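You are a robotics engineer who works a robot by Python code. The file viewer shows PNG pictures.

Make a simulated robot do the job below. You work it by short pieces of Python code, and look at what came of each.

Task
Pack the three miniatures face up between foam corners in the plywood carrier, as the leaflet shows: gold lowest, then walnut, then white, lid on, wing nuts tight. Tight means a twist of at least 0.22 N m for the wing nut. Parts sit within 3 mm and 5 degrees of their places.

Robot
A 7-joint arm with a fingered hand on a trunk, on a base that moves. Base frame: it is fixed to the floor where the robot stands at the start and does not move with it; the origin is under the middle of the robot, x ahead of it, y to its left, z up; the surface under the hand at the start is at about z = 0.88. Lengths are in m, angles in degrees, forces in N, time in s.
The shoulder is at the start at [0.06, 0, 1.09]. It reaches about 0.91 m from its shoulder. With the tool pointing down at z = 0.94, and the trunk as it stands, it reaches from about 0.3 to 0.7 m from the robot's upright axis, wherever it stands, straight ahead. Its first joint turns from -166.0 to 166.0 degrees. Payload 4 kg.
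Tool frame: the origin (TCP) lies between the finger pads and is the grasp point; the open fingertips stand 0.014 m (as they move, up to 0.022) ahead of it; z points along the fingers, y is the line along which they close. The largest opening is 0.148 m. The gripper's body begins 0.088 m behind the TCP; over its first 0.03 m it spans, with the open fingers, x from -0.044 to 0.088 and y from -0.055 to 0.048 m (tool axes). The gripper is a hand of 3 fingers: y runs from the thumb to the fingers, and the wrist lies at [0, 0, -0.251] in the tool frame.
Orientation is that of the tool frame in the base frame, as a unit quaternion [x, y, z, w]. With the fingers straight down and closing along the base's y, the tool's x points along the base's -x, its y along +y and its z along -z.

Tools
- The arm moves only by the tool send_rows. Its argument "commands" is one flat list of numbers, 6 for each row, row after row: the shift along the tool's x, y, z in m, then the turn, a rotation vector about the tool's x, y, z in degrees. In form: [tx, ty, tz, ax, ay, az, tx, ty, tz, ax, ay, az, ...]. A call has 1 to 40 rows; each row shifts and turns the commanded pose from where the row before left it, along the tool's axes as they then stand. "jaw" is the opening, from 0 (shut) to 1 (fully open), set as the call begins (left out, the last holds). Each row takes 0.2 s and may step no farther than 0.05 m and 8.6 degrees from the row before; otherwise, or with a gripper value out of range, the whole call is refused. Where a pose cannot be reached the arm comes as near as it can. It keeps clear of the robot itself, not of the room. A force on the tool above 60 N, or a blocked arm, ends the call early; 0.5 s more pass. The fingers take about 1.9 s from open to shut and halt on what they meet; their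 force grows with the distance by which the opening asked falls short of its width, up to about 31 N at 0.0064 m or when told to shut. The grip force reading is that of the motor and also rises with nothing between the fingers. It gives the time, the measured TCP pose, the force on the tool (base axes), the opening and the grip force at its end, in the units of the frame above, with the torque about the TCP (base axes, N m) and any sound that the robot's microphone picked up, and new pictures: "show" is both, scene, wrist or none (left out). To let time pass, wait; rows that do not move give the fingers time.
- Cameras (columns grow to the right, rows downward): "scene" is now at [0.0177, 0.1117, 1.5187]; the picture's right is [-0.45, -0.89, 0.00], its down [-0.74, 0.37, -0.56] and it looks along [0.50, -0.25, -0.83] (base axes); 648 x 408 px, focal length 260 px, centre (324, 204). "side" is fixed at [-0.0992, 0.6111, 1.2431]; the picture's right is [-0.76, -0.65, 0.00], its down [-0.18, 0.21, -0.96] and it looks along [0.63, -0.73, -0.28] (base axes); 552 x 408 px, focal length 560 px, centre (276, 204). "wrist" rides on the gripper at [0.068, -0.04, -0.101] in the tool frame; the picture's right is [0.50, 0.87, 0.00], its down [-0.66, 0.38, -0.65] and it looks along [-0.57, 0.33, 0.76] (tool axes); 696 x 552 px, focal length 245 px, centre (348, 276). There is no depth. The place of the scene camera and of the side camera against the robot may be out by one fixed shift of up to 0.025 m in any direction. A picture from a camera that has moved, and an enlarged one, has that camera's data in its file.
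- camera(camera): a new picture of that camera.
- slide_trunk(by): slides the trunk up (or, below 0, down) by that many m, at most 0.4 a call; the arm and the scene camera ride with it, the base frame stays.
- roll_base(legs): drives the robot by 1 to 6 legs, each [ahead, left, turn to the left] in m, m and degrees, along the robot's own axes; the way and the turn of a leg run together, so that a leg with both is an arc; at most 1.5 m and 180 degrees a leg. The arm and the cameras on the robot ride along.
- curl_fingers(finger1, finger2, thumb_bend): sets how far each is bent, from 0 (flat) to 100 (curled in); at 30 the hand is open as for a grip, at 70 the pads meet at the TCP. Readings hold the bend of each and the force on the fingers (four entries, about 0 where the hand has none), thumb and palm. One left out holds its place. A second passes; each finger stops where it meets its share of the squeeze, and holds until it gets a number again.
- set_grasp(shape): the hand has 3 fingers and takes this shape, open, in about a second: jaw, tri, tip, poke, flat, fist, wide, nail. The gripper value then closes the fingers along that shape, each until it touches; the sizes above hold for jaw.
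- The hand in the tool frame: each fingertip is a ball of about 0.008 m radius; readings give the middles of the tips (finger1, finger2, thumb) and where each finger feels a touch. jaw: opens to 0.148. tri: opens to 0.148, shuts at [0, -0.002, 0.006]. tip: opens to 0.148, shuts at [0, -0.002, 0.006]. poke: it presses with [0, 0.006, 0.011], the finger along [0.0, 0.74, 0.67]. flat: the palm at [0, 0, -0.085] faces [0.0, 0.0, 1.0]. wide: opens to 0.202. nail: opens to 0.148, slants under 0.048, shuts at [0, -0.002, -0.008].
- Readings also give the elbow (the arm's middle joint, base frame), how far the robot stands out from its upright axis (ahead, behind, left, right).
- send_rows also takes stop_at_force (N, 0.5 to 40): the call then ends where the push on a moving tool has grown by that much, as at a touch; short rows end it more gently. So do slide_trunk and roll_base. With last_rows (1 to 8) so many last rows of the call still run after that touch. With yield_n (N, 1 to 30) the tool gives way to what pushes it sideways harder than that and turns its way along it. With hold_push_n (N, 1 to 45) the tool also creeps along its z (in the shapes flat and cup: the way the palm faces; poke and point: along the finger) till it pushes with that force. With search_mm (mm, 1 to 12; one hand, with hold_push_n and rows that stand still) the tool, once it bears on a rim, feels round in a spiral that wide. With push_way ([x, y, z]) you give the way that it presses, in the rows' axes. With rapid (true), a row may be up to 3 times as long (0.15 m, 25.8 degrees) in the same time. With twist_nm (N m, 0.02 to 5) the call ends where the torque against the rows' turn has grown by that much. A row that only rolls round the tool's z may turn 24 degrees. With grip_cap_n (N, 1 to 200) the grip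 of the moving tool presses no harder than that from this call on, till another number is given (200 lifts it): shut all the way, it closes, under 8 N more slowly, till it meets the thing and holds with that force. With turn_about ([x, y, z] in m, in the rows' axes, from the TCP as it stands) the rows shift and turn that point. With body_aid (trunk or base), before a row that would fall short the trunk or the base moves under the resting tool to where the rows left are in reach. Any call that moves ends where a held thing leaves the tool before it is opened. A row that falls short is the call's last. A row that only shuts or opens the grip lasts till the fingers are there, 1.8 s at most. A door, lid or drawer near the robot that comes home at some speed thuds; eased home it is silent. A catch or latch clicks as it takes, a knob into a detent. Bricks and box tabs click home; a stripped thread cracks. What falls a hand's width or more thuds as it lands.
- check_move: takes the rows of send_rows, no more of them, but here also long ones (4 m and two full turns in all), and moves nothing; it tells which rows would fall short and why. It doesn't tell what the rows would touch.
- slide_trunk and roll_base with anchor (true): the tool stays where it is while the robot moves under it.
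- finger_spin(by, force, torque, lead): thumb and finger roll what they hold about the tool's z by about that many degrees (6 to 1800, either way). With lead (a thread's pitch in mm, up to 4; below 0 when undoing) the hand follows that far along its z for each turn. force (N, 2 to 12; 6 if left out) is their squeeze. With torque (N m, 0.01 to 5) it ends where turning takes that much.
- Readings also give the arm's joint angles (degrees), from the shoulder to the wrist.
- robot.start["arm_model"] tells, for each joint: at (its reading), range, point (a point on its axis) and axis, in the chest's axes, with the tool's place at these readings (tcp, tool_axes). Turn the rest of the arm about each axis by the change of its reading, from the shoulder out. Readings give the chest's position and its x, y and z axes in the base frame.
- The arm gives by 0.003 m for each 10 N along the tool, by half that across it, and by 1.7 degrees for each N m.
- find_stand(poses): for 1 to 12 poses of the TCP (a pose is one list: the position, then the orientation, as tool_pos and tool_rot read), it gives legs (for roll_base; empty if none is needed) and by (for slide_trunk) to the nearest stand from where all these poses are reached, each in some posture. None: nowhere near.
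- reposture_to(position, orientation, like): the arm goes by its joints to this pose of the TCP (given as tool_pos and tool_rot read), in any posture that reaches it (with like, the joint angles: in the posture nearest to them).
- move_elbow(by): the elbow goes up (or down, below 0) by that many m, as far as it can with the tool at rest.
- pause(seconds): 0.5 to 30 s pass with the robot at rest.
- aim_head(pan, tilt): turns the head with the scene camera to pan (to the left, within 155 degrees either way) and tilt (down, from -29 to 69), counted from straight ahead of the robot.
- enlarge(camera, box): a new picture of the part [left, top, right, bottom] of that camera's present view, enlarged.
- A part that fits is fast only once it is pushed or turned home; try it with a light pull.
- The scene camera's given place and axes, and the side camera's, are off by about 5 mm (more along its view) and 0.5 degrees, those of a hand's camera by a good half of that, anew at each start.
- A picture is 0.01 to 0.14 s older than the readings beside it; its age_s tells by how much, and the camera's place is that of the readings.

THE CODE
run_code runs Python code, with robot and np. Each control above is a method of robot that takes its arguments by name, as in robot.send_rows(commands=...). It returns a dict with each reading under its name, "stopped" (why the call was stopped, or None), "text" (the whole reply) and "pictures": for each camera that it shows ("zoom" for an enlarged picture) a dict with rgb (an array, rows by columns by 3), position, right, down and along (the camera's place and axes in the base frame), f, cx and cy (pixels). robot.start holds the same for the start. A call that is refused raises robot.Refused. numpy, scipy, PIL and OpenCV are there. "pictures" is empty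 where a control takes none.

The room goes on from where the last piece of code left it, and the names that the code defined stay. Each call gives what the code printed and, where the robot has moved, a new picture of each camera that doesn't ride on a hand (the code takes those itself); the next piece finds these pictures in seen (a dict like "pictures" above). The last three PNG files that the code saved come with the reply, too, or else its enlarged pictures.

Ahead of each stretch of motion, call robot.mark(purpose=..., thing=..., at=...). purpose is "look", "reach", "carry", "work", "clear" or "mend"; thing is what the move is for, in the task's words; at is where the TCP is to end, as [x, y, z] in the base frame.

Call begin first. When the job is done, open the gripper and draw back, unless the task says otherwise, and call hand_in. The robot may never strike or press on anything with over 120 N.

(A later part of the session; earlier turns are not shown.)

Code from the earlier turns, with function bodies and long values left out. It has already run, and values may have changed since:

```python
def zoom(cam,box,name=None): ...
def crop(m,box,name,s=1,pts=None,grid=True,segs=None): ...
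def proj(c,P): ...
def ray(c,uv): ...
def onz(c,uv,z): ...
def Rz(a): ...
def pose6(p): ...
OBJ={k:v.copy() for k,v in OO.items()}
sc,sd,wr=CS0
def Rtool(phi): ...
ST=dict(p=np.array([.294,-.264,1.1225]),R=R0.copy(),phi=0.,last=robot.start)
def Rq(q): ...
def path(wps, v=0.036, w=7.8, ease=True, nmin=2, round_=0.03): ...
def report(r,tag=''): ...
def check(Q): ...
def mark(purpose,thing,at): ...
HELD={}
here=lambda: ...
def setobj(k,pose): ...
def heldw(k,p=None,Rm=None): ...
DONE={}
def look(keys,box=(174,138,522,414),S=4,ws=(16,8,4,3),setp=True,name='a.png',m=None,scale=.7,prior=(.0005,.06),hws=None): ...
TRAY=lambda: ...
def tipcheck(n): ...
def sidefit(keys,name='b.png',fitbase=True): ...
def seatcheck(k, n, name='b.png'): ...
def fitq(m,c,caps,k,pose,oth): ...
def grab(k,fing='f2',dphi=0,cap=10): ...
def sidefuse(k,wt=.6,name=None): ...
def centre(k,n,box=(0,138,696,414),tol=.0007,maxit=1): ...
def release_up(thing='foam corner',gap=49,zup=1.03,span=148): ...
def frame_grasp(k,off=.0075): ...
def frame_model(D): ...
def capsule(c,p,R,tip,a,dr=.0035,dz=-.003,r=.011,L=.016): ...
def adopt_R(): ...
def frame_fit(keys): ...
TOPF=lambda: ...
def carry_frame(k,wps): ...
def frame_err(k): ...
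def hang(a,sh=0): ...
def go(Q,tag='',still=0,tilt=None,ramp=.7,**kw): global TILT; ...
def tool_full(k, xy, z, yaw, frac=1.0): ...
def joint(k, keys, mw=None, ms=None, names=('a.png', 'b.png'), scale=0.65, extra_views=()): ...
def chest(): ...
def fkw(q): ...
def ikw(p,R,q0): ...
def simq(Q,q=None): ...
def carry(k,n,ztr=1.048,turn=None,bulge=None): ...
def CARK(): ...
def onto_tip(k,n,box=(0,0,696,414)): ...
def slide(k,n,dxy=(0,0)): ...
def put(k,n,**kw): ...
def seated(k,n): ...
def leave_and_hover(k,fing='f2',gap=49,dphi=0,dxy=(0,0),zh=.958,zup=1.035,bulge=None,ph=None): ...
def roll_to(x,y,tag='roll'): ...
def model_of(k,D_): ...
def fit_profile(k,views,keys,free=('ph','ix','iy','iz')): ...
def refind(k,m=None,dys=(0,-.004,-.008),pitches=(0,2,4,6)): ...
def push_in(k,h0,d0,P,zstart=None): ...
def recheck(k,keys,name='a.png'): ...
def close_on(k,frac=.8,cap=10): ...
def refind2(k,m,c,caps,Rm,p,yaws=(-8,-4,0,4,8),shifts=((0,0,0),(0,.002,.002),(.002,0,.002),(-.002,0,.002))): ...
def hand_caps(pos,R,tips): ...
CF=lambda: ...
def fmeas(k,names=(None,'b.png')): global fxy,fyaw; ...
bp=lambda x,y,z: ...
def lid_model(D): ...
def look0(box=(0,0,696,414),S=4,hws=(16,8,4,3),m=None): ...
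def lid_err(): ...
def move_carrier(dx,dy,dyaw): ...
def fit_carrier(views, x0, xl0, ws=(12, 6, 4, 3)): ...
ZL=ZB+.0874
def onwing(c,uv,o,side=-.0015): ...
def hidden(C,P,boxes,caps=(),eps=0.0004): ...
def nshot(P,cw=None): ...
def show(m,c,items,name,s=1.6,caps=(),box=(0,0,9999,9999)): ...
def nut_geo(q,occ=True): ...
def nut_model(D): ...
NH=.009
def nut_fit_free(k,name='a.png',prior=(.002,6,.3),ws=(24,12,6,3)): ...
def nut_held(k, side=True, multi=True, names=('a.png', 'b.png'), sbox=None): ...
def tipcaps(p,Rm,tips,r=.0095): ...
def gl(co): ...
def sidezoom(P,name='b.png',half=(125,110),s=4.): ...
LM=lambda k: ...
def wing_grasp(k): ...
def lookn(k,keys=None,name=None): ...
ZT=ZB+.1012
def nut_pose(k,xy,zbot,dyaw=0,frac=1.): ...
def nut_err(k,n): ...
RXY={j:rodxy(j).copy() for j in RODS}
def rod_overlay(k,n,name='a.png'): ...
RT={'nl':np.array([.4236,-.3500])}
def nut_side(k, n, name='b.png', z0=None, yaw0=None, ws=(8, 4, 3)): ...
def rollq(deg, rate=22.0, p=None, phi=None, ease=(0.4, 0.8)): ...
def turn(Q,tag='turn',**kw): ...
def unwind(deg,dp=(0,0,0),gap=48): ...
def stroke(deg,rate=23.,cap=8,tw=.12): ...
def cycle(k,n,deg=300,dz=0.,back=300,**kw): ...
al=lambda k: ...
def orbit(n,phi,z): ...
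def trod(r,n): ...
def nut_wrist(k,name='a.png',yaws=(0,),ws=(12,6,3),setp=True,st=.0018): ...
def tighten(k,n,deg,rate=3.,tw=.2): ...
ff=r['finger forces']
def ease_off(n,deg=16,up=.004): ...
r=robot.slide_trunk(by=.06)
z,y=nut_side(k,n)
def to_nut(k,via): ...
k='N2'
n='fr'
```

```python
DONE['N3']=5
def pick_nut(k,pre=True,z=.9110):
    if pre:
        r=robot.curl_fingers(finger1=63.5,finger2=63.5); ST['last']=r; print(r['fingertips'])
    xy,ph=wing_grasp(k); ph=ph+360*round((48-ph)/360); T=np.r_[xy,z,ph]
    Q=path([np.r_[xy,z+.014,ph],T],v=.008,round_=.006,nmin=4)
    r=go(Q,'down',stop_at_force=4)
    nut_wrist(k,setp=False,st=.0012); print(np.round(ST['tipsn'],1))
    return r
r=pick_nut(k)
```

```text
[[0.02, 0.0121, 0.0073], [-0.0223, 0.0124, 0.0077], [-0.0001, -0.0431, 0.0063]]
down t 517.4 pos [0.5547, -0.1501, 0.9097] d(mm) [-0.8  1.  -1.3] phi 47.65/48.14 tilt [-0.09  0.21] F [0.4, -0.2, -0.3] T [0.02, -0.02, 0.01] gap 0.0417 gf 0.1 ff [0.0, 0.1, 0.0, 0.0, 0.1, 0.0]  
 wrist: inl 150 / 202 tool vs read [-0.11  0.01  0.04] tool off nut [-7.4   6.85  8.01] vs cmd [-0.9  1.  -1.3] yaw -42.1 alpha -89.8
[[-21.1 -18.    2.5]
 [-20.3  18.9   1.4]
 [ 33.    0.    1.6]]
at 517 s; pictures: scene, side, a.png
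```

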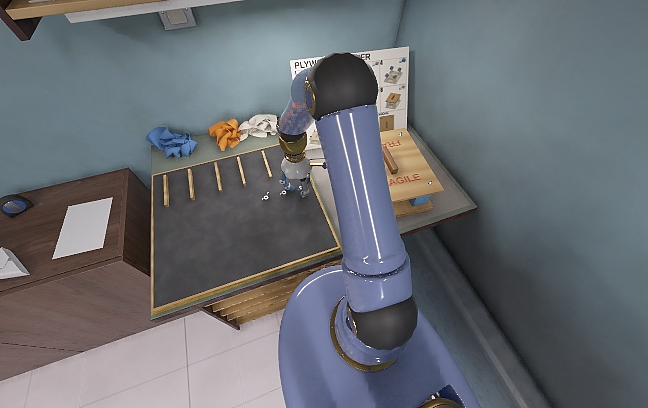

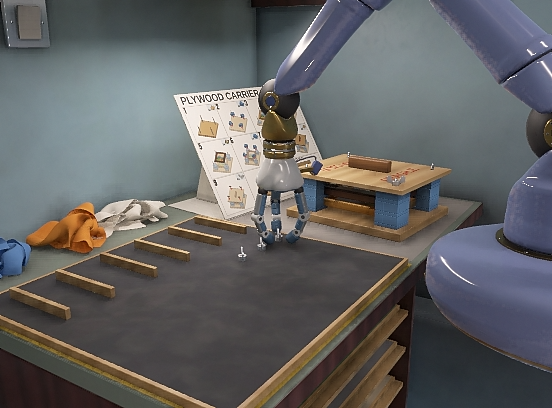

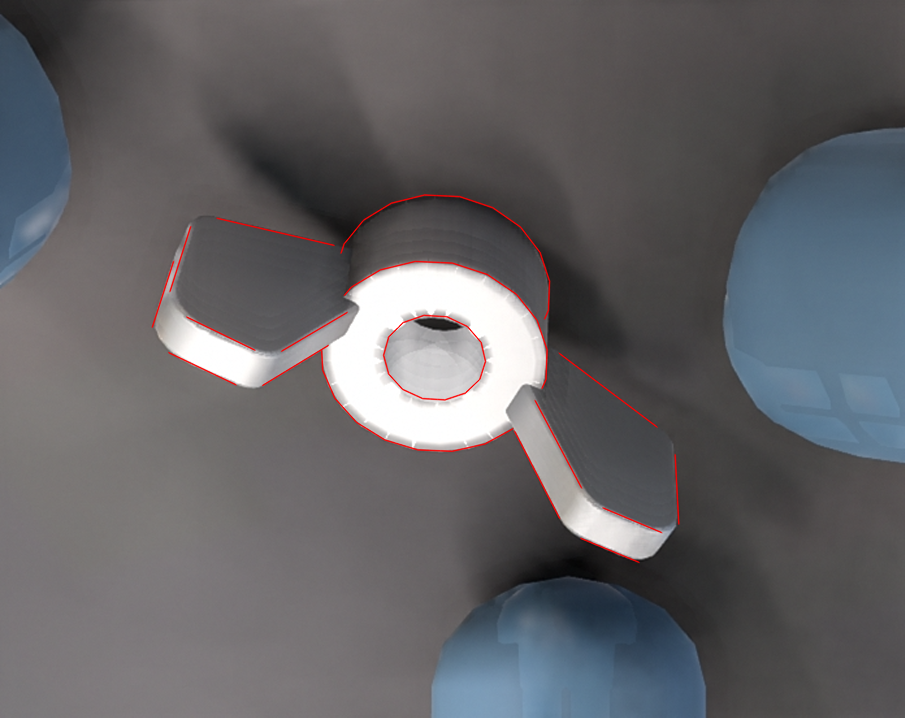

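```python
def pinch_lift(k):
    r=robot.curl_fingers(finger1=74,finger2=74); report(r,'pinch'); print(r['fingertips'],r.get('touch'))
    Rt=Rq(r['tool_rot']); Rn,tn=pose6(OBJ[k]); HELD[k]=(Rt.T@Rn,np.array([0,-.0105,.0085]))
    return r
r=pinch_lift(k)
ST['pm']=ST['p'].copy(); ST['Rm']=ST['R'].copy()
m=zoom('wrist',[270,196,386,288]); crop(m,[0,0,9999,9999],'a.png',1.2,grid=False);
```

```text
pinch t 518.7 pos [0.5547, -0.1501, 0.9101] d(mm) [-0.8  1.  -0.9] phi 47.65/48.14 tilt [-0.09  0.21] F [0.6, 0.0, 0.6] T [0.01, 0.01, 0.0] gap 0.0311 gf 3.7 ff [3.7, 3.7, 0.0, 0.1, 0.1, 0.1]  
[[0.0063, 0.0021, 0.0025], [-0.0084, 0.003, 0.0036], [-0.0001, -0.0431, 0.0063]] [[0.0007, 0.0017, 0.0043], [-0.0023, 0.0027, 0.0042], None]
at 519 s; pictures: scene, side, a.png
```

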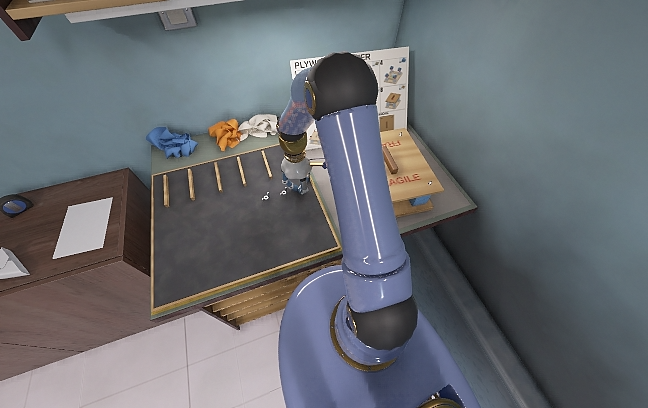

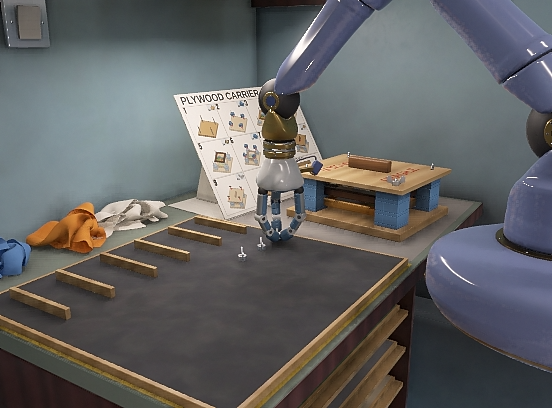

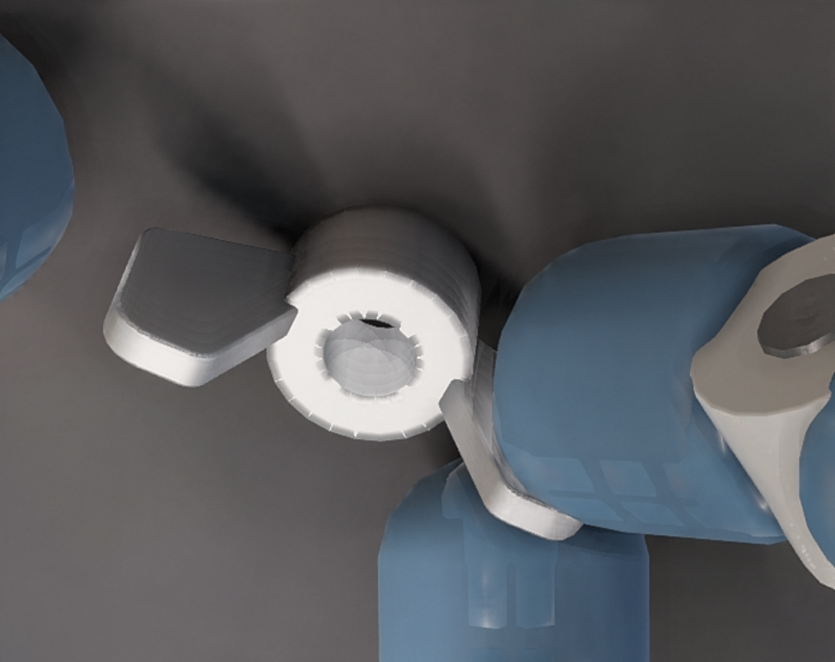

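```python
s=seen['scene']; cs_=dict(R=np.array([s['right'],s['down'],s['along']]),C=np.array(s['position']),f=s['f'],cx=s['cx'],cy=s['cy'])
mz=zoom('scene',[360,60,600,408]); 
cz=dict(cs_,f=mz['f'],cx=mz['cx'],cy=mz['cy'])
segs=[]
for yy in (-.60,-.62,-.64):
    for zz in (0.,.88): segs.append((proj(cz,[.2,yy,zz]),proj(cz,[.85,yy,zz])))
crop(mz,[0,0,9999,9999],'a.png',2,segs=segs)
ms=zoom('side',[250,110,350,250]); crop(ms,[0,0,9999,9999],'b.png',2)
print({a:b for a,b in ms.items() if a!='rgb'})
```

```text
{'position': array([-0.0992,  0.6111,  1.2431]), 'right': array([-0.7578, -0.6525,  0.    ]), 'down': array([-0.1831,  0.2127, -0.9598]), 'along': array([ 0.6262, -0.7274, -0.2806]), 'f': 1633.4, 'cx': 206.1, 'cy': 273.9, 'age_s': 0.095}
at 519 s; pictures: a.png, b.png
```

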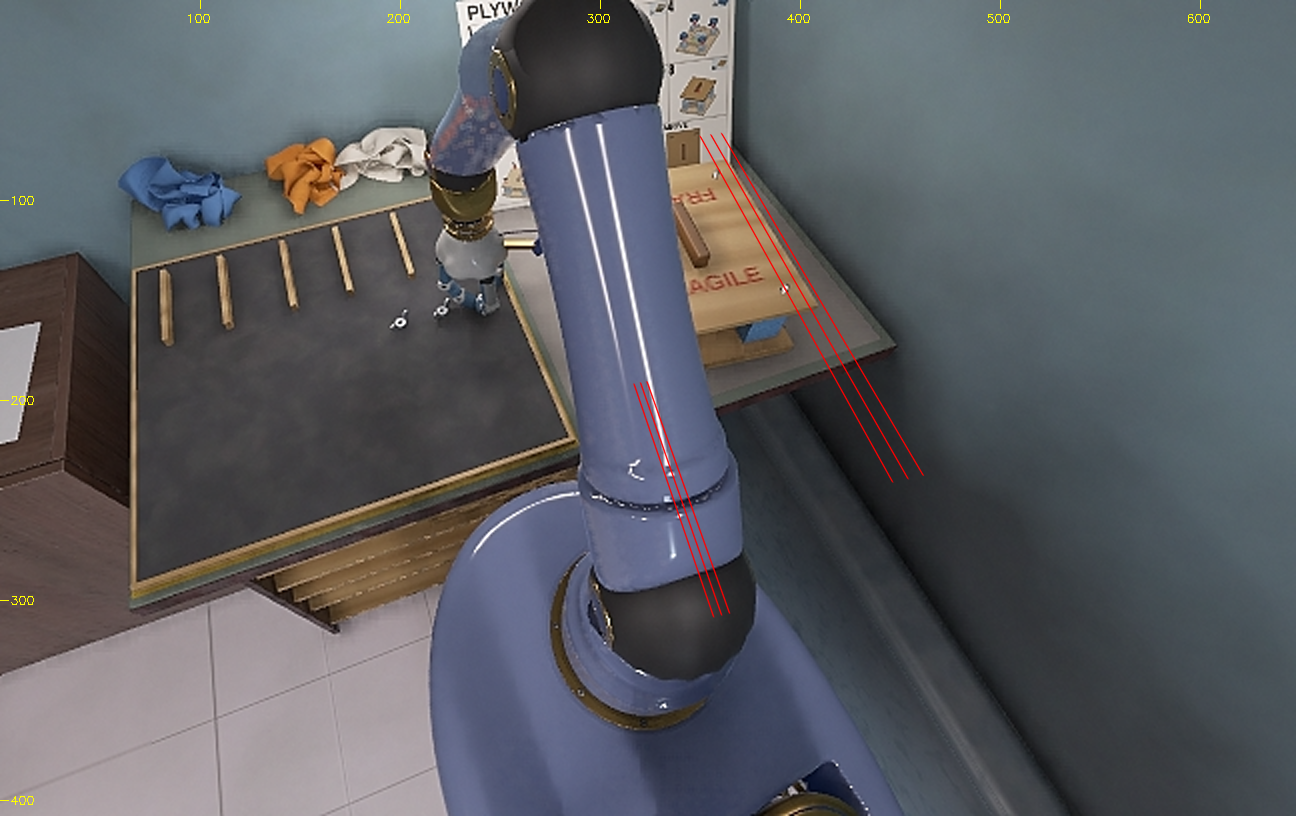

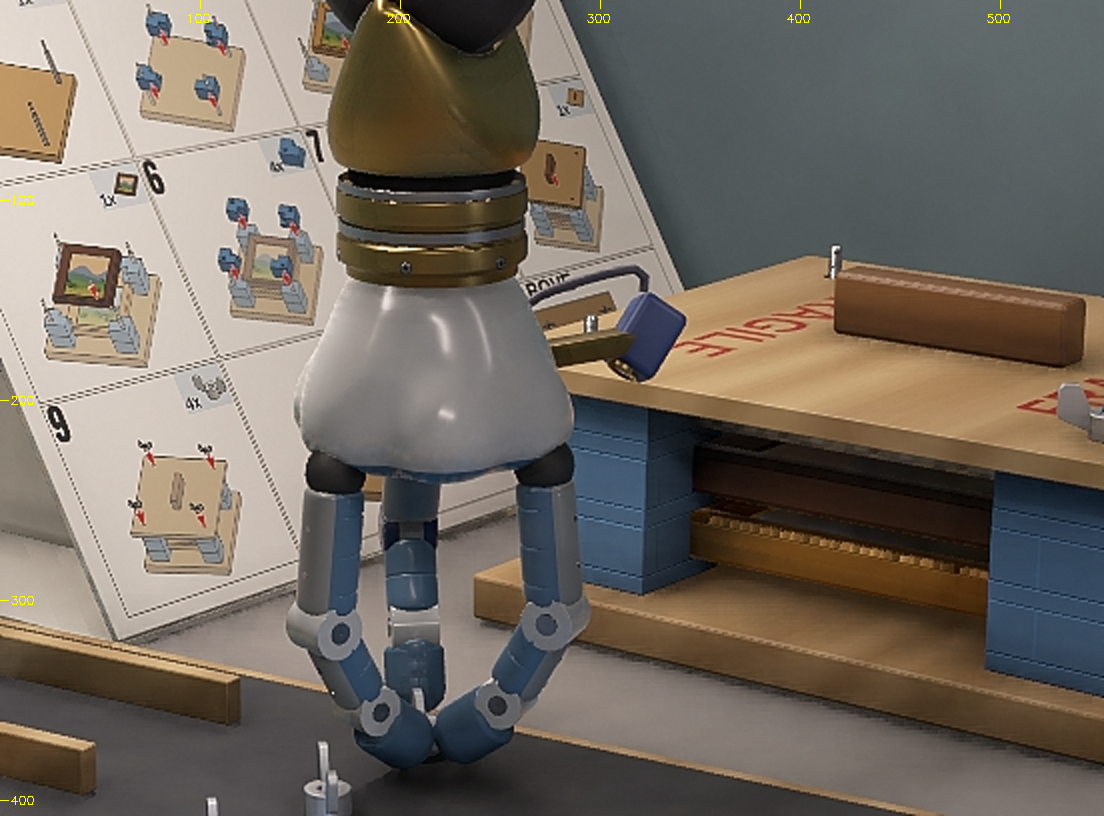

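```python
print('rod nr',onz(cz,np.array([785,291])/2,ZL),'rod fr',onz(cz,np.array([716,177])/2,ZL))
print('table corner',onz(cz,np.array([896,348])/2,.88),'far',onz(cz,np.array([738,148])/2,.88))
for zz in (0,.3,.6,.8): print('rail',zz,onz(cz,np.array([790,395])/2,zz),onz(cz,np.array([1070,812])/2,zz))
cfull=dict(sd,f=560.5,cx=276,cy=204)
print('side table corner',onz(cfull,np.array([483,203.]),.88),'wall corner foot',onz(cfull,np.array([254,170.]),.88))
def tri(c1,u1,c2,u2):
    d1,d2=ray(c1,np.array(u1,float)),ray(c2,np.array(u2,float)); A=np.c_[d1,-d2]; t=np.linalg.lstsq(A,c2['C']-c1['C'],rcond=None)[0]; return c1['C']+d1*t[0],c2['C']+d2*t[1]
print('leaflet top right',tri(cs_,(409,46),cfull,(287,85)),'top left',tri(cs_,(290,60),cfull,(174,95)))
```

```text
rod nr [ 0.4222 -0.5261  0.9877] rod fr [ 0.633  -0.5182  0.9877]
table corner [ 0.372  -0.7037  0.88  ] far [ 0.8062 -0.6533  0.88  ]
rail 0 [ 0.7211 -1.0361  0.    ] [-0.2951 -1.1787  0.    ]
rail 0.3 [ 0.5891 -0.8641  0.3   ] [-0.2336 -0.9795  0.3   ]
rail 0.6 [ 0.457  -0.6921  0.6   ] [-0.172  -0.7803  0.6   ]
rail 0.8 [ 0.369  -0.5774  0.8   ] [-0.131  -0.6476  0.8   ]
side table corner [ 0.3771 -0.7104  0.88  ] wall corner foot [ 1.0509 -0.6138  0.88  ]
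leaflet top right (array([ 0.9111, -0.619 ,  1.1319]), array([ 0.9199, -0.6128,  1.1427])) top left (array([ 0.8954, -0.2006,  1.1352]), array([ 0.9013, -0.1948,  1.1461]))
at 519 s; pictures: none, as the robot has not moved
```

```python
def carry_nut(k,n,phi,via,zh=.010):
    OBJ[k][2]=-1; th=HELD[k][1]; xy=RXY[n]-(Rtool(phi)@th)[:2]; T=np.r_[xy,ZT+zh+NH+th[2],phi]; p=here()
    mark('carry','wing nut',T-[0,0,zh+.005,0])
    W=[p+[0,0,.04,0]]+[np.r_[v,p[3]+(phi-p[3])*f] for v,f in via]+[np.r_[xy,1.055,phi],T]
    Q=path(W,v=.032,w=7,round_=.04); c_=check(Q); print(len(Q),c_,simq(Q)); assert 'every row' in c_
    return go(Q,'carry',tilt=(0,0))
r=carry_nut(k,n,25,[((.568,-.2,1.055),.3)])
print(r['joint angles'],r['fingertips'])
lookn(k,keys=LM(k)+['lid','N3'],name='c.png')
nut_held(k,side=True,multi=True); nut_err(k,n)
```

```text
18 every row is in reach (array([  42.,   52.,   -1.,   52.,    1.,   76., -142.]), 0.0)
carry t 522.8 pos [0.6372, -0.5101, 1.0262] d(mm) [-3.9 -1.9 -2.8] phi 24.60/25.00 tilt [-0.19  0.31] F [-0.1, -0.3, -0.6] T [0.01, 0.0, 0.0] gap 0.0323 gf 7.2 ff [6.9, 6.9, 0.0, 0.1, 0.1, 0.0]  
[41.9, 51.8, -0.8, 53.5, 0.4, 74.9, -142.1] [[0.0057, 0.0031, 0.003], [-0.0083, 0.0053, 0.004], [-0.0001, -0.0431, 0.0063]]
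 locate n 132 inl 0.77 med 0.43 d [0.57 0.46 1.08] [0.05 0.   0.02] sd [0.23 0.13 0.29] [0.046 0.036 0.034]
 tool [ 0.6376 -0.5101  1.0275] vs cmd [-3.47 -1.89 -1.48] vs read [0.6 0.5 1.1] phi 24.52/25.00 tilt [-0.19  0.22]
 nut [(176, 0.75), (12, 0.33)] in hand [ -1.77 -11.1    8.18] yaw-phi -87.3 tilt [2.  3.7] sd [0.07 0.06 0.14 0.19 0.18 0.21]
 bore off [-2.3  -1.45] bottom over tip 8.9 tilt [2.  3.7]
at 523 s; pictures: scene, side, c.png, a.png, b.png
```

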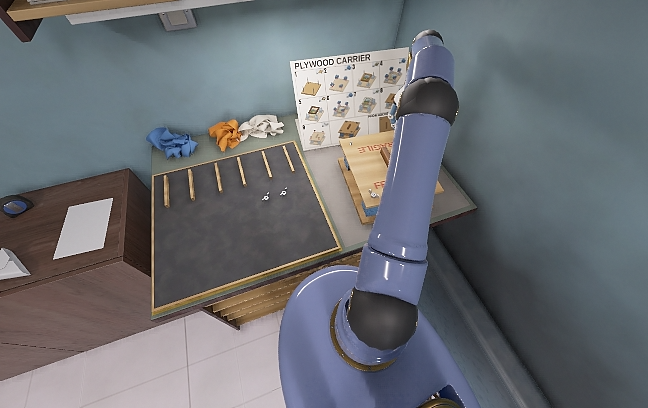

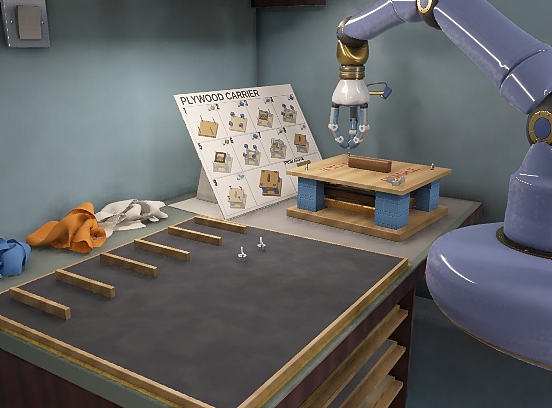

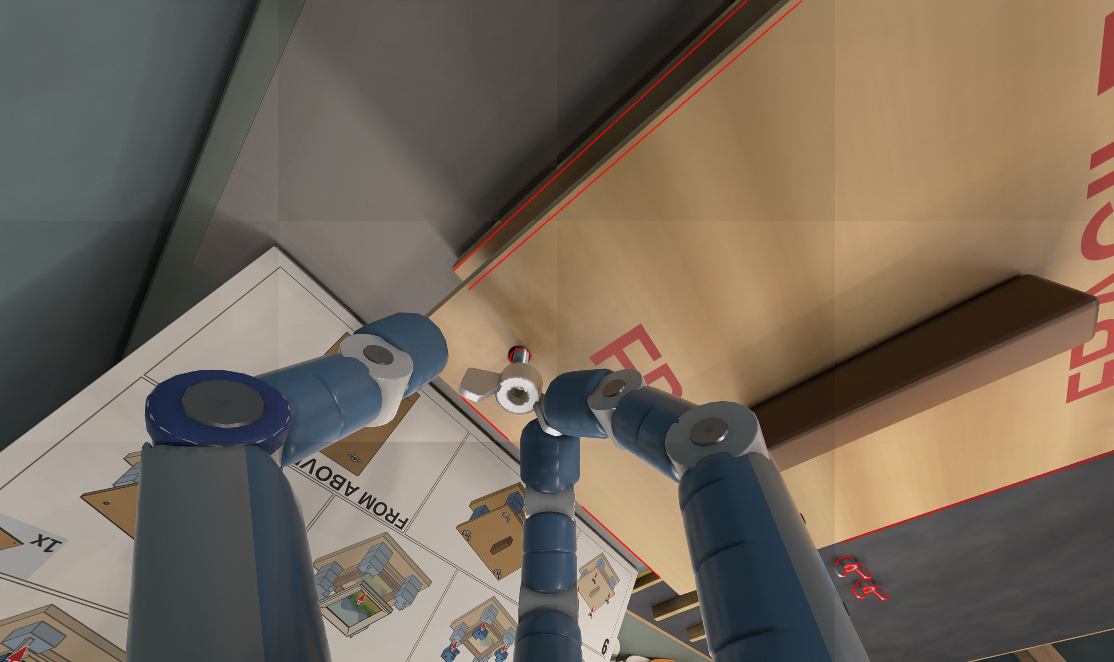

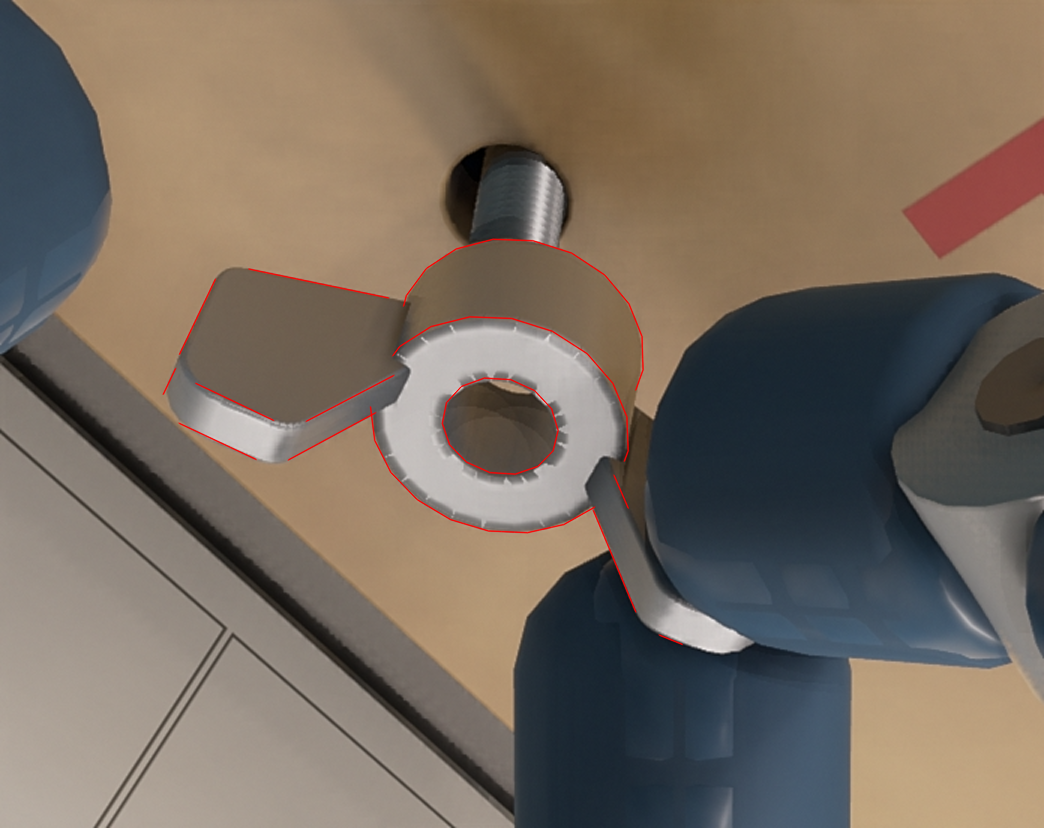

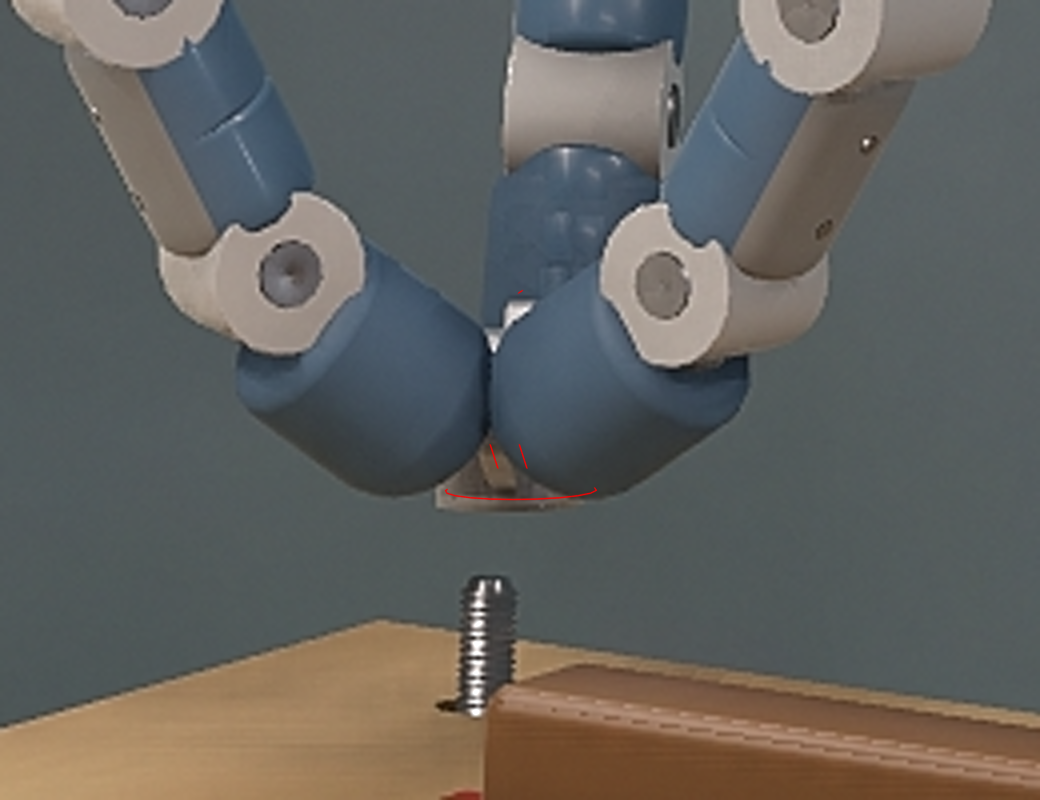

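```python
def rod_views(k,n):
    ms,cs=sidezoom(np.r_[RXY[n],ZT+.002],'b.png',half=(80,60),s=6)
    rod_overlay(k,n)
HELD[k]=(HELD[k][0],HELD[k][1]+ST['Rm'].T@np.array([.0003,.0002,-.0009]))
T,tl=nut_pose(k,RXY[n],ZT+.0025); print(T,tl)
Q=path([T+[0,0,.002,0],T],v=.003,nmin=4,round_=.002); print(check(Q))
r=go(Q,'down',tilt=tl,stop_at_force=3)
lookn(k,keys=LM(k)+['lid','N3'])
nut_held(k,side=False,multi=False,names=(None,None)); nut_err(k,n); rod_views(k,n)
```

```text
[ 0.6385 -0.5082  1.0213 25.    ] [-2.0124 -3.6636]
every row is in reach
down t 524.1 pos [0.6395, -0.5077, 1.0199] d(mm) [ 1.   0.5 -1.4] phi 24.73/25.00 tilt [-2.05 -3.5 ] F [-1.0, 0.0, -1.1] T [0.02, -0.02, 0.0] gap 0.0323 gf 7.3 ff [6.7, 6.7, 0.0, 0.0, 0.1, 0.0]  
 locate n 137 inl 0.80 med 0.43 d [0.26 0.64 0.1 ] [ 0.04  0.01 -0.04] sd [0.27 0.13 0.28] [0.047 0.04  0.033]
 tool [ 0.6398 -0.507   1.0207] vs cmd [ 1.34  1.21 -0.57] vs read [0.3 0.7 0.2] phi 24.60/25.00 tilt [-1.94 -3.55]
 nut [(156, 0.54)] in hand [ -2.93 -10.83  10.36] yaw-phi -84.8 tilt [0.2 2.5] sd [0.13 0.09 0.22 0.23 0.24 0.3 ]
 bore off [1.71 1.77] bottom over tip 0.7 tilt [0.2 2.5]
at 524 s; pictures: scene, side, b.png, a.png
```

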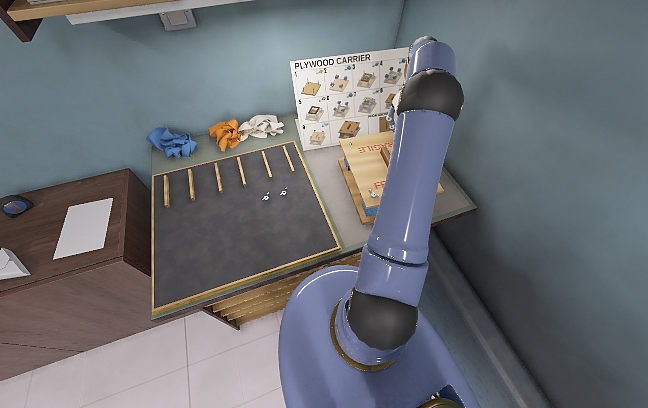

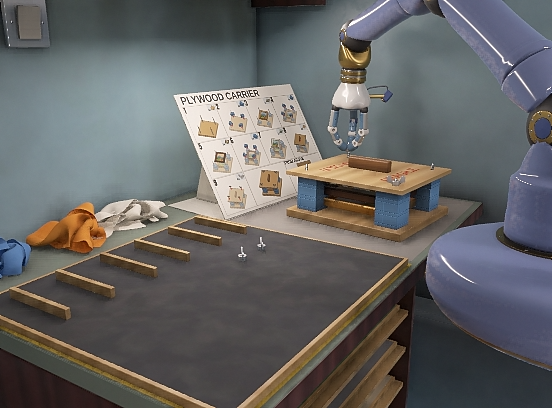

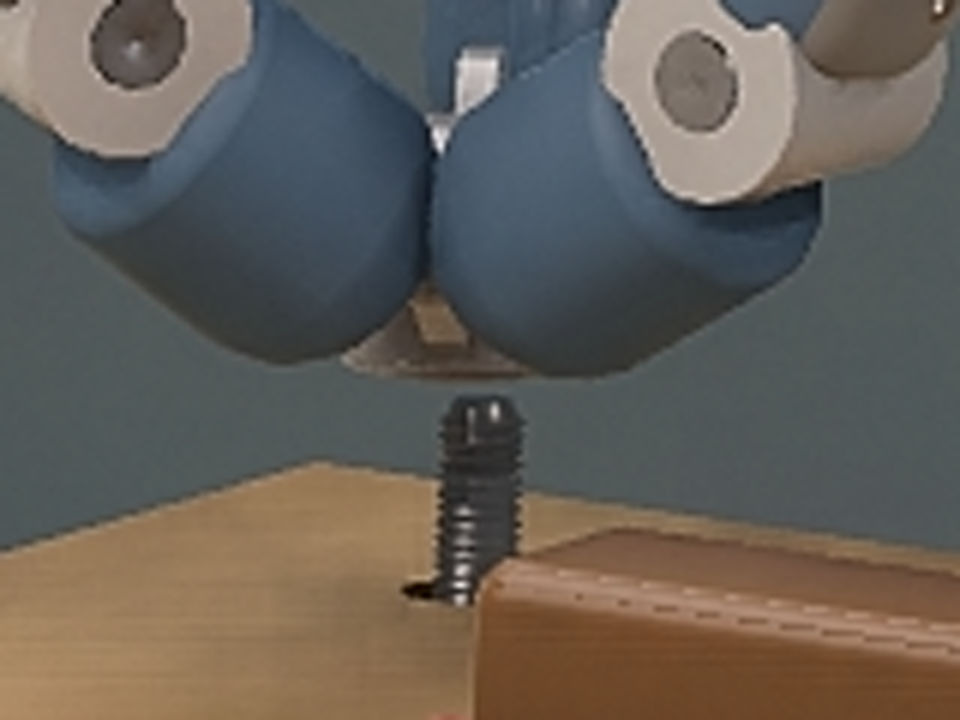

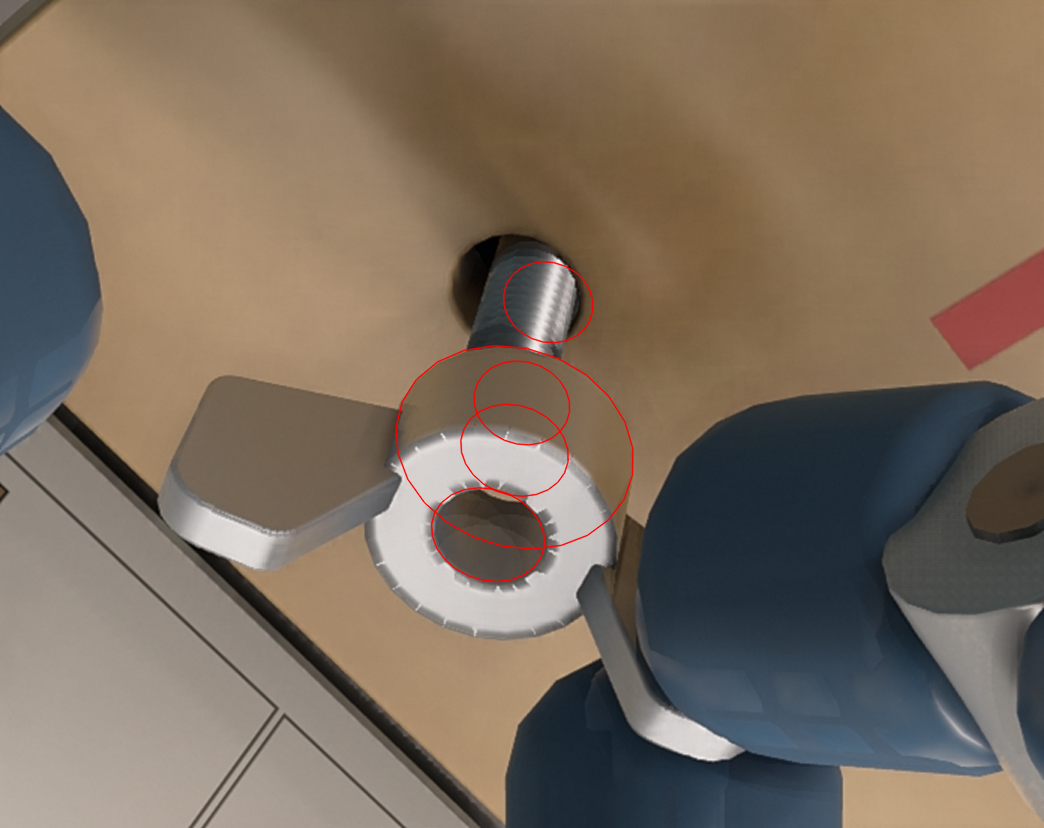

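```python
T=here()+[-.0005,-.0024,-.0008,0]
r=go(path([T],v=.002,nmin=3),'align',stop_at_force=3)
def rod_views(k,n):
    ms,cs=sidezoom(np.r_[RXY[n],ZT+.002],'b.png',half=(80,60),s=6)
    m=zoom('wrist',[270,196,386,288]); crop(m,[0,0,9999,9999],'a.png',1.5,grid=False)
rod_views(k,n)
```

```text
align t 525.2 pos [0.6399, -0.5088, 1.0197] d(mm) [ 0.6  0.6 -0.2] phi 24.73/25.00 tilt [-1.94 -3.47] F [-0.2, 0.2, 0.3] T [0.01, 0.0, 0.0] gap 0.0323 gf 6.8 ff [6.8, 6.8, 0.0, 0.0, 0.1, 0.0]
at 525 s; pictures: scene, side, b.png, a.png
```

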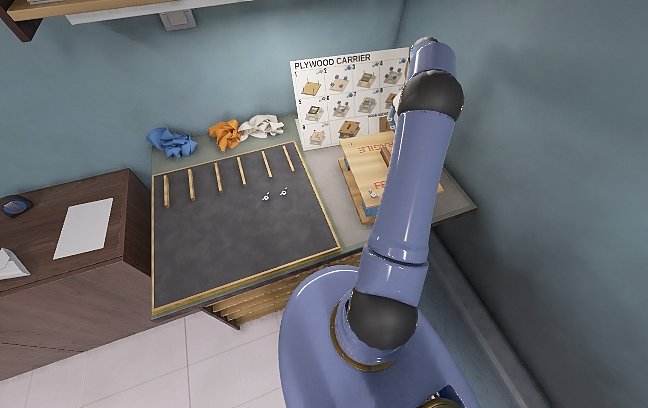

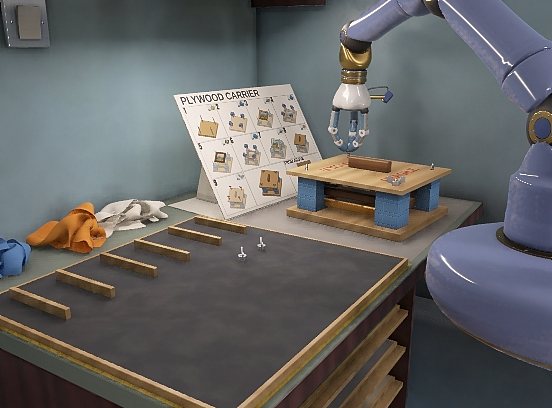

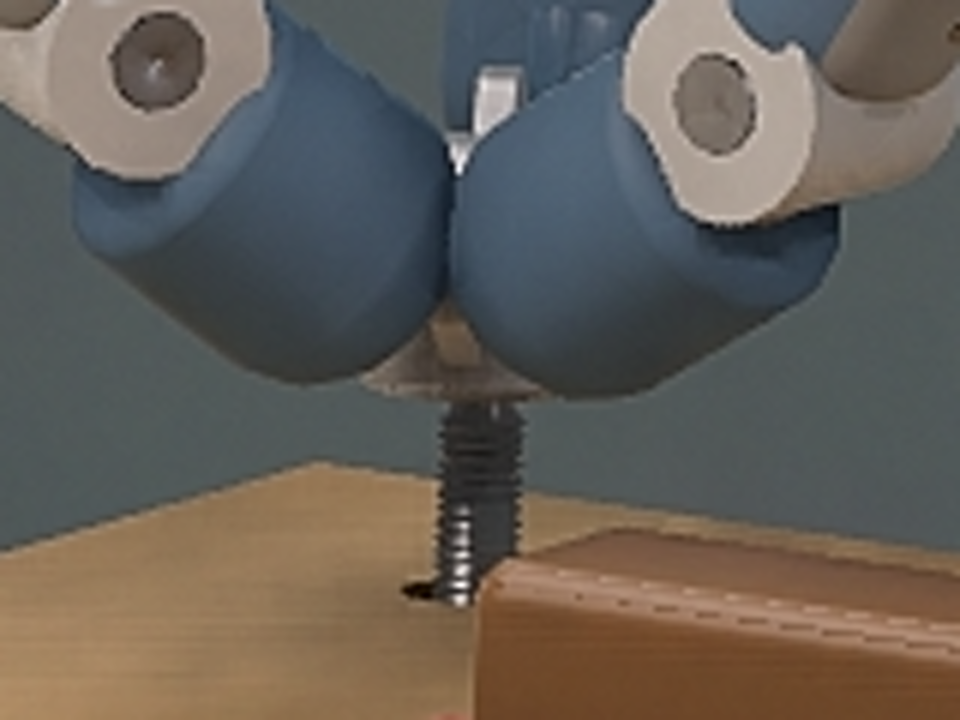

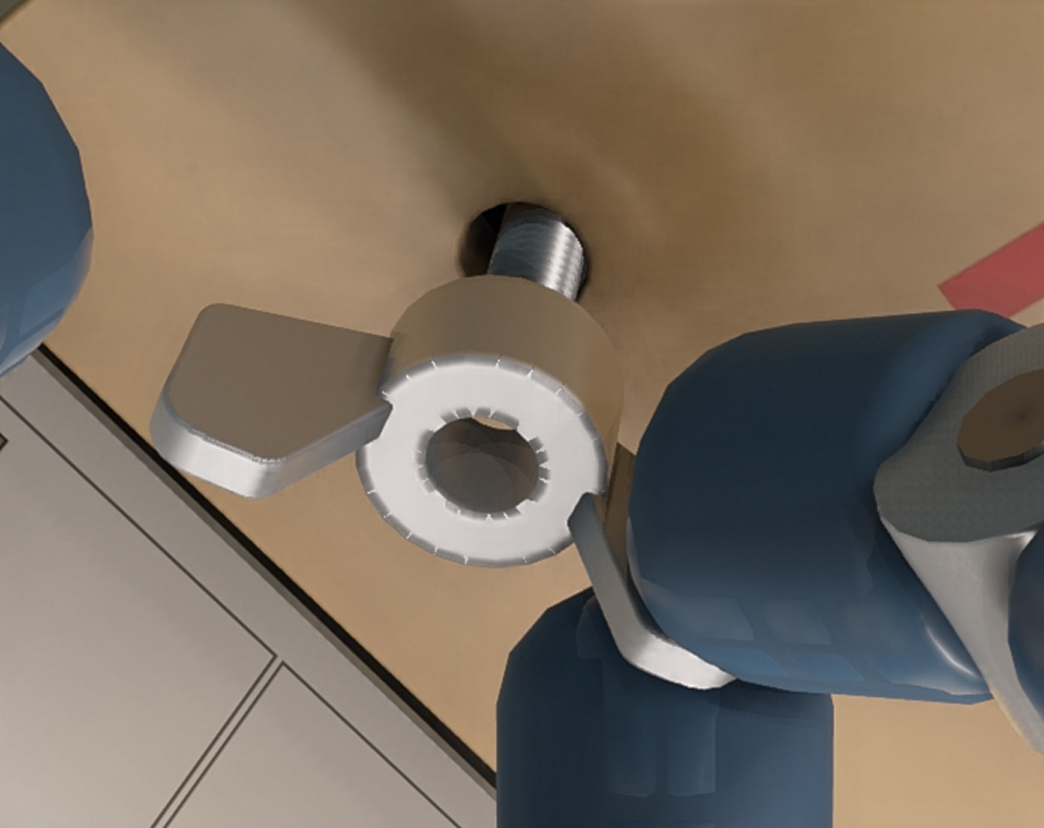

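```python
T=here()+[-.0004,-.0002,-.0065,0]
r=go(path([T+[0,0,.005,0],T],v=.0014,nmin=4,round_=.001),'on',stop_at_force=2.5)
print(r['fingertips'])
rod_views(k,n)
```

```text
on t 526.8 pos [0.639, -0.5081, 1.0134] d(mm) [ 0.1  1.5 -0. ] phi 24.73/25.00 tilt [-1.94 -3.47] F [0.1, 0.2, -0.5] T [-0.02, -0.04, 0.0] gap 0.0323 gf 6.8 ff [6.7, 6.9, 0.0, 0.0, 0.0, 0.1]  
[[0.0057, 0.0031, 0.003], [-0.0083, 0.0053, 0.004], [-0.0001, -0.0431, 0.0063]]
at 527 s; pictures: scene, side, b.png, a.png
```

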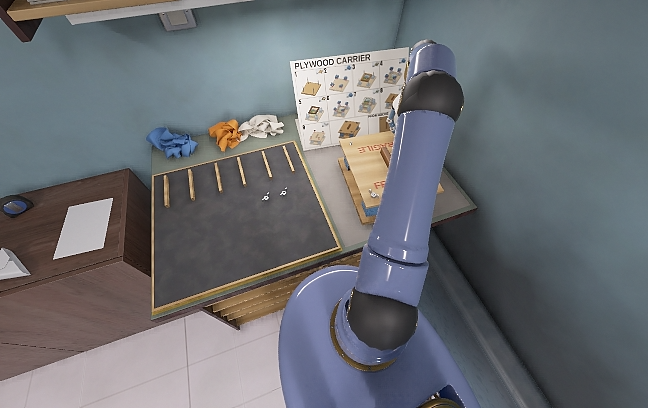

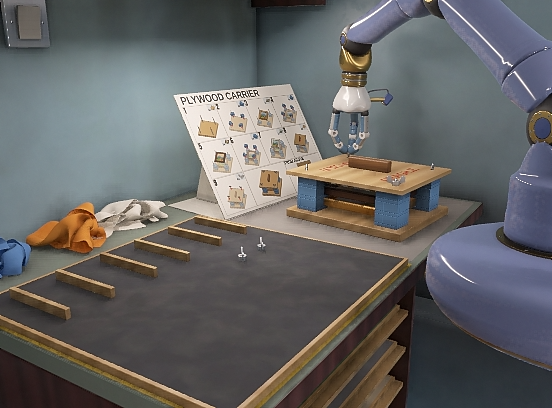

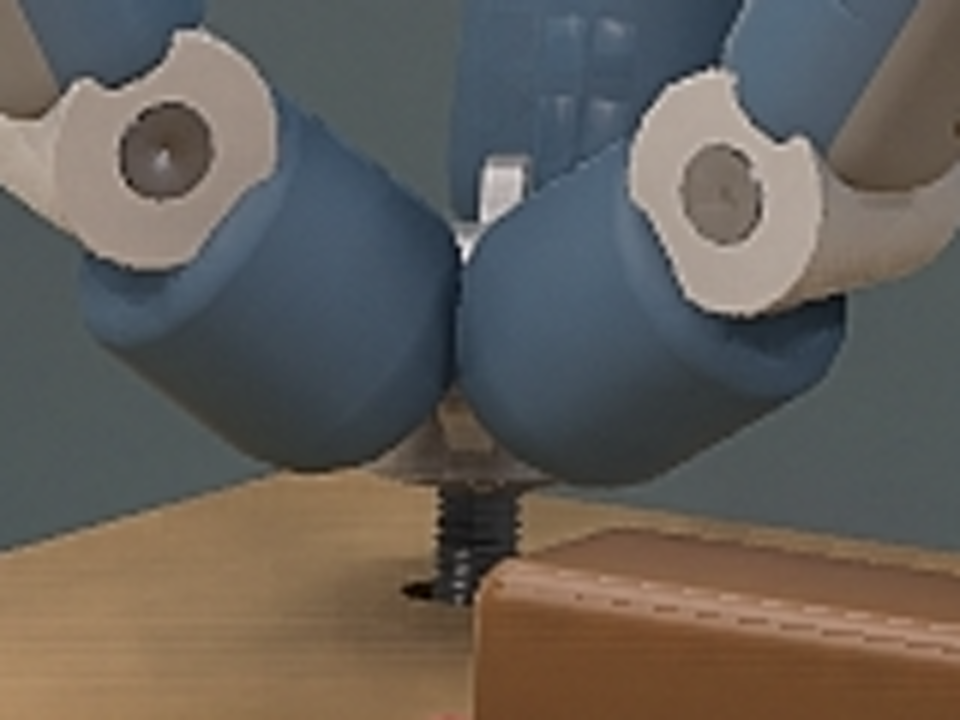

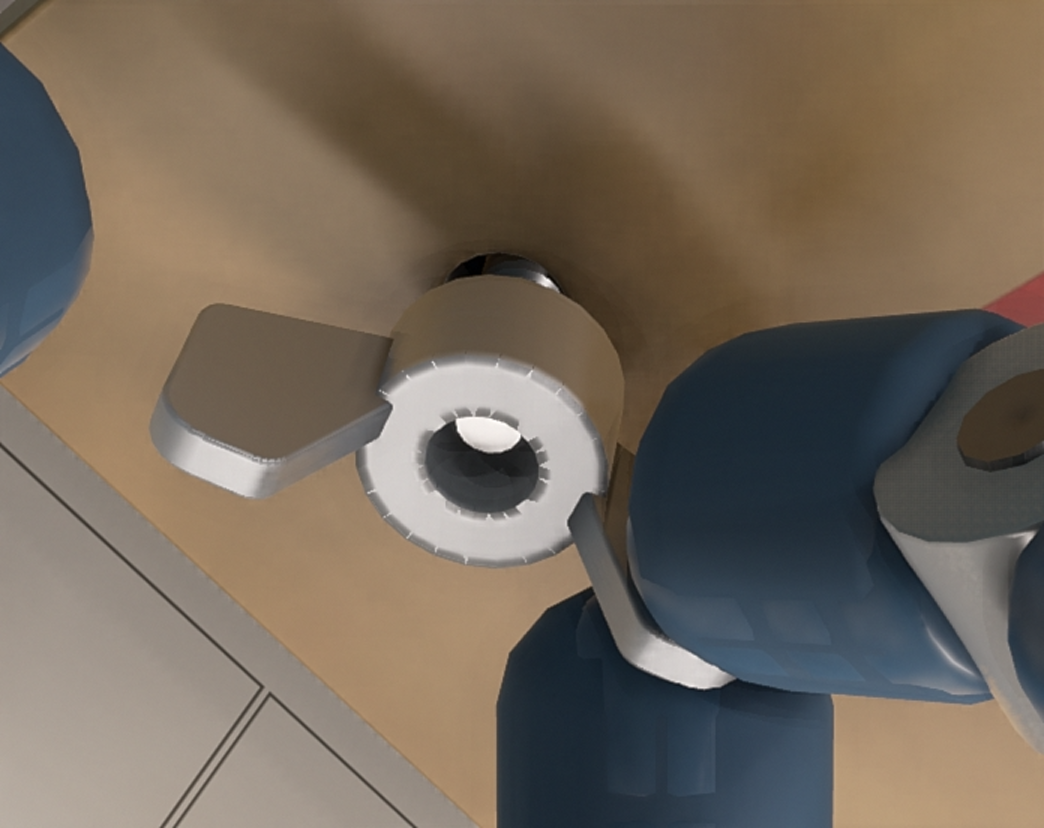

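```python
def seat_release(k,n,dz,turn_by=-30):
    T=here()-[0,0,dz,0]
    r=go(path([T],v=.0016,nmin=2,ease=False),'on',stop_at_force=2.5)
    ST['pm']=ST['p'].copy(); ST['Rm']=ST['R'].copy(); tw,yaw,tl_,Rw=heldw(k); RT[n]=(tw[:2]+RXY[n]+[.0004,0])/2; print('rod',RT[n],tw[:2]-RXY[n],'yaw',yaw)
    HELD.pop(k); OBJ[k]=np.r_[RT[n],ZT-.0004,yaw]; DONE[k]=5
    al0=al(k)%180; T=np.r_[RT[n],1.0072,ST['phi']-(al0-60)]
    mark('reach','wing nut',T)
    Q=[here()]+list(path([T],v=.003,w=6,nmin=4))
    r=go(Q,'centre',tilt=(0,0),ramp=1.,jaw=60/148)
    z,y=nut_side(k,n); nut_wrist(k,setp=False,yaws=(0,8,-8)); return r
r=seat_release(k,n,.0033)
print(r['joint angles'])
```

```text
on t 527.9 pos [0.6397, -0.5095, 1.0106] d(mm) [0.8 0.1 0.5] phi 24.73/25.00 tilt [-2.05 -3.5 ] F [0.2, 0.4, -0.3] T [0.0, -0.04, 0.0] gap 0.0323 gf 6.8 ff [6.8, 6.8, 0.1, 0.0, 0.0, 0.0]  
rod [ 0.6463 -0.5181] [ 0.0013 -0.0008] yaw -59.367121607482865
centre t 530.3 pos [0.646, -0.5166, 1.007] d(mm) [-0.3  1.5 -0.2] phi 0.34/0.63 tilt [ 0.23 -0.11] F [-0.4, -0.2, -0.3] T [-0.01, -0.01, 0.02] gap 0.0609 gf 0.0 ff [0.1, 0.0, 0.0, 0.1, 0.0, 0.1]  
 side: n 49 inl 0.61 lat -0.47 gap to lid 4.13 yaw -61.2
 wrist: inl 167 / 209 tool vs read [ 0.69 -0.32 -0.  ] tool off nut [0.36 1.21 5.9 ] vs cmd [ 0.4  1.2 -0.2] yaw -61.3 alpha 62.0
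[40.7, 55.5, -4.8, 50.2, 4.4, 74.5, -120.0]
at 530 s; pictures: scene, side, b.png, a.png
```

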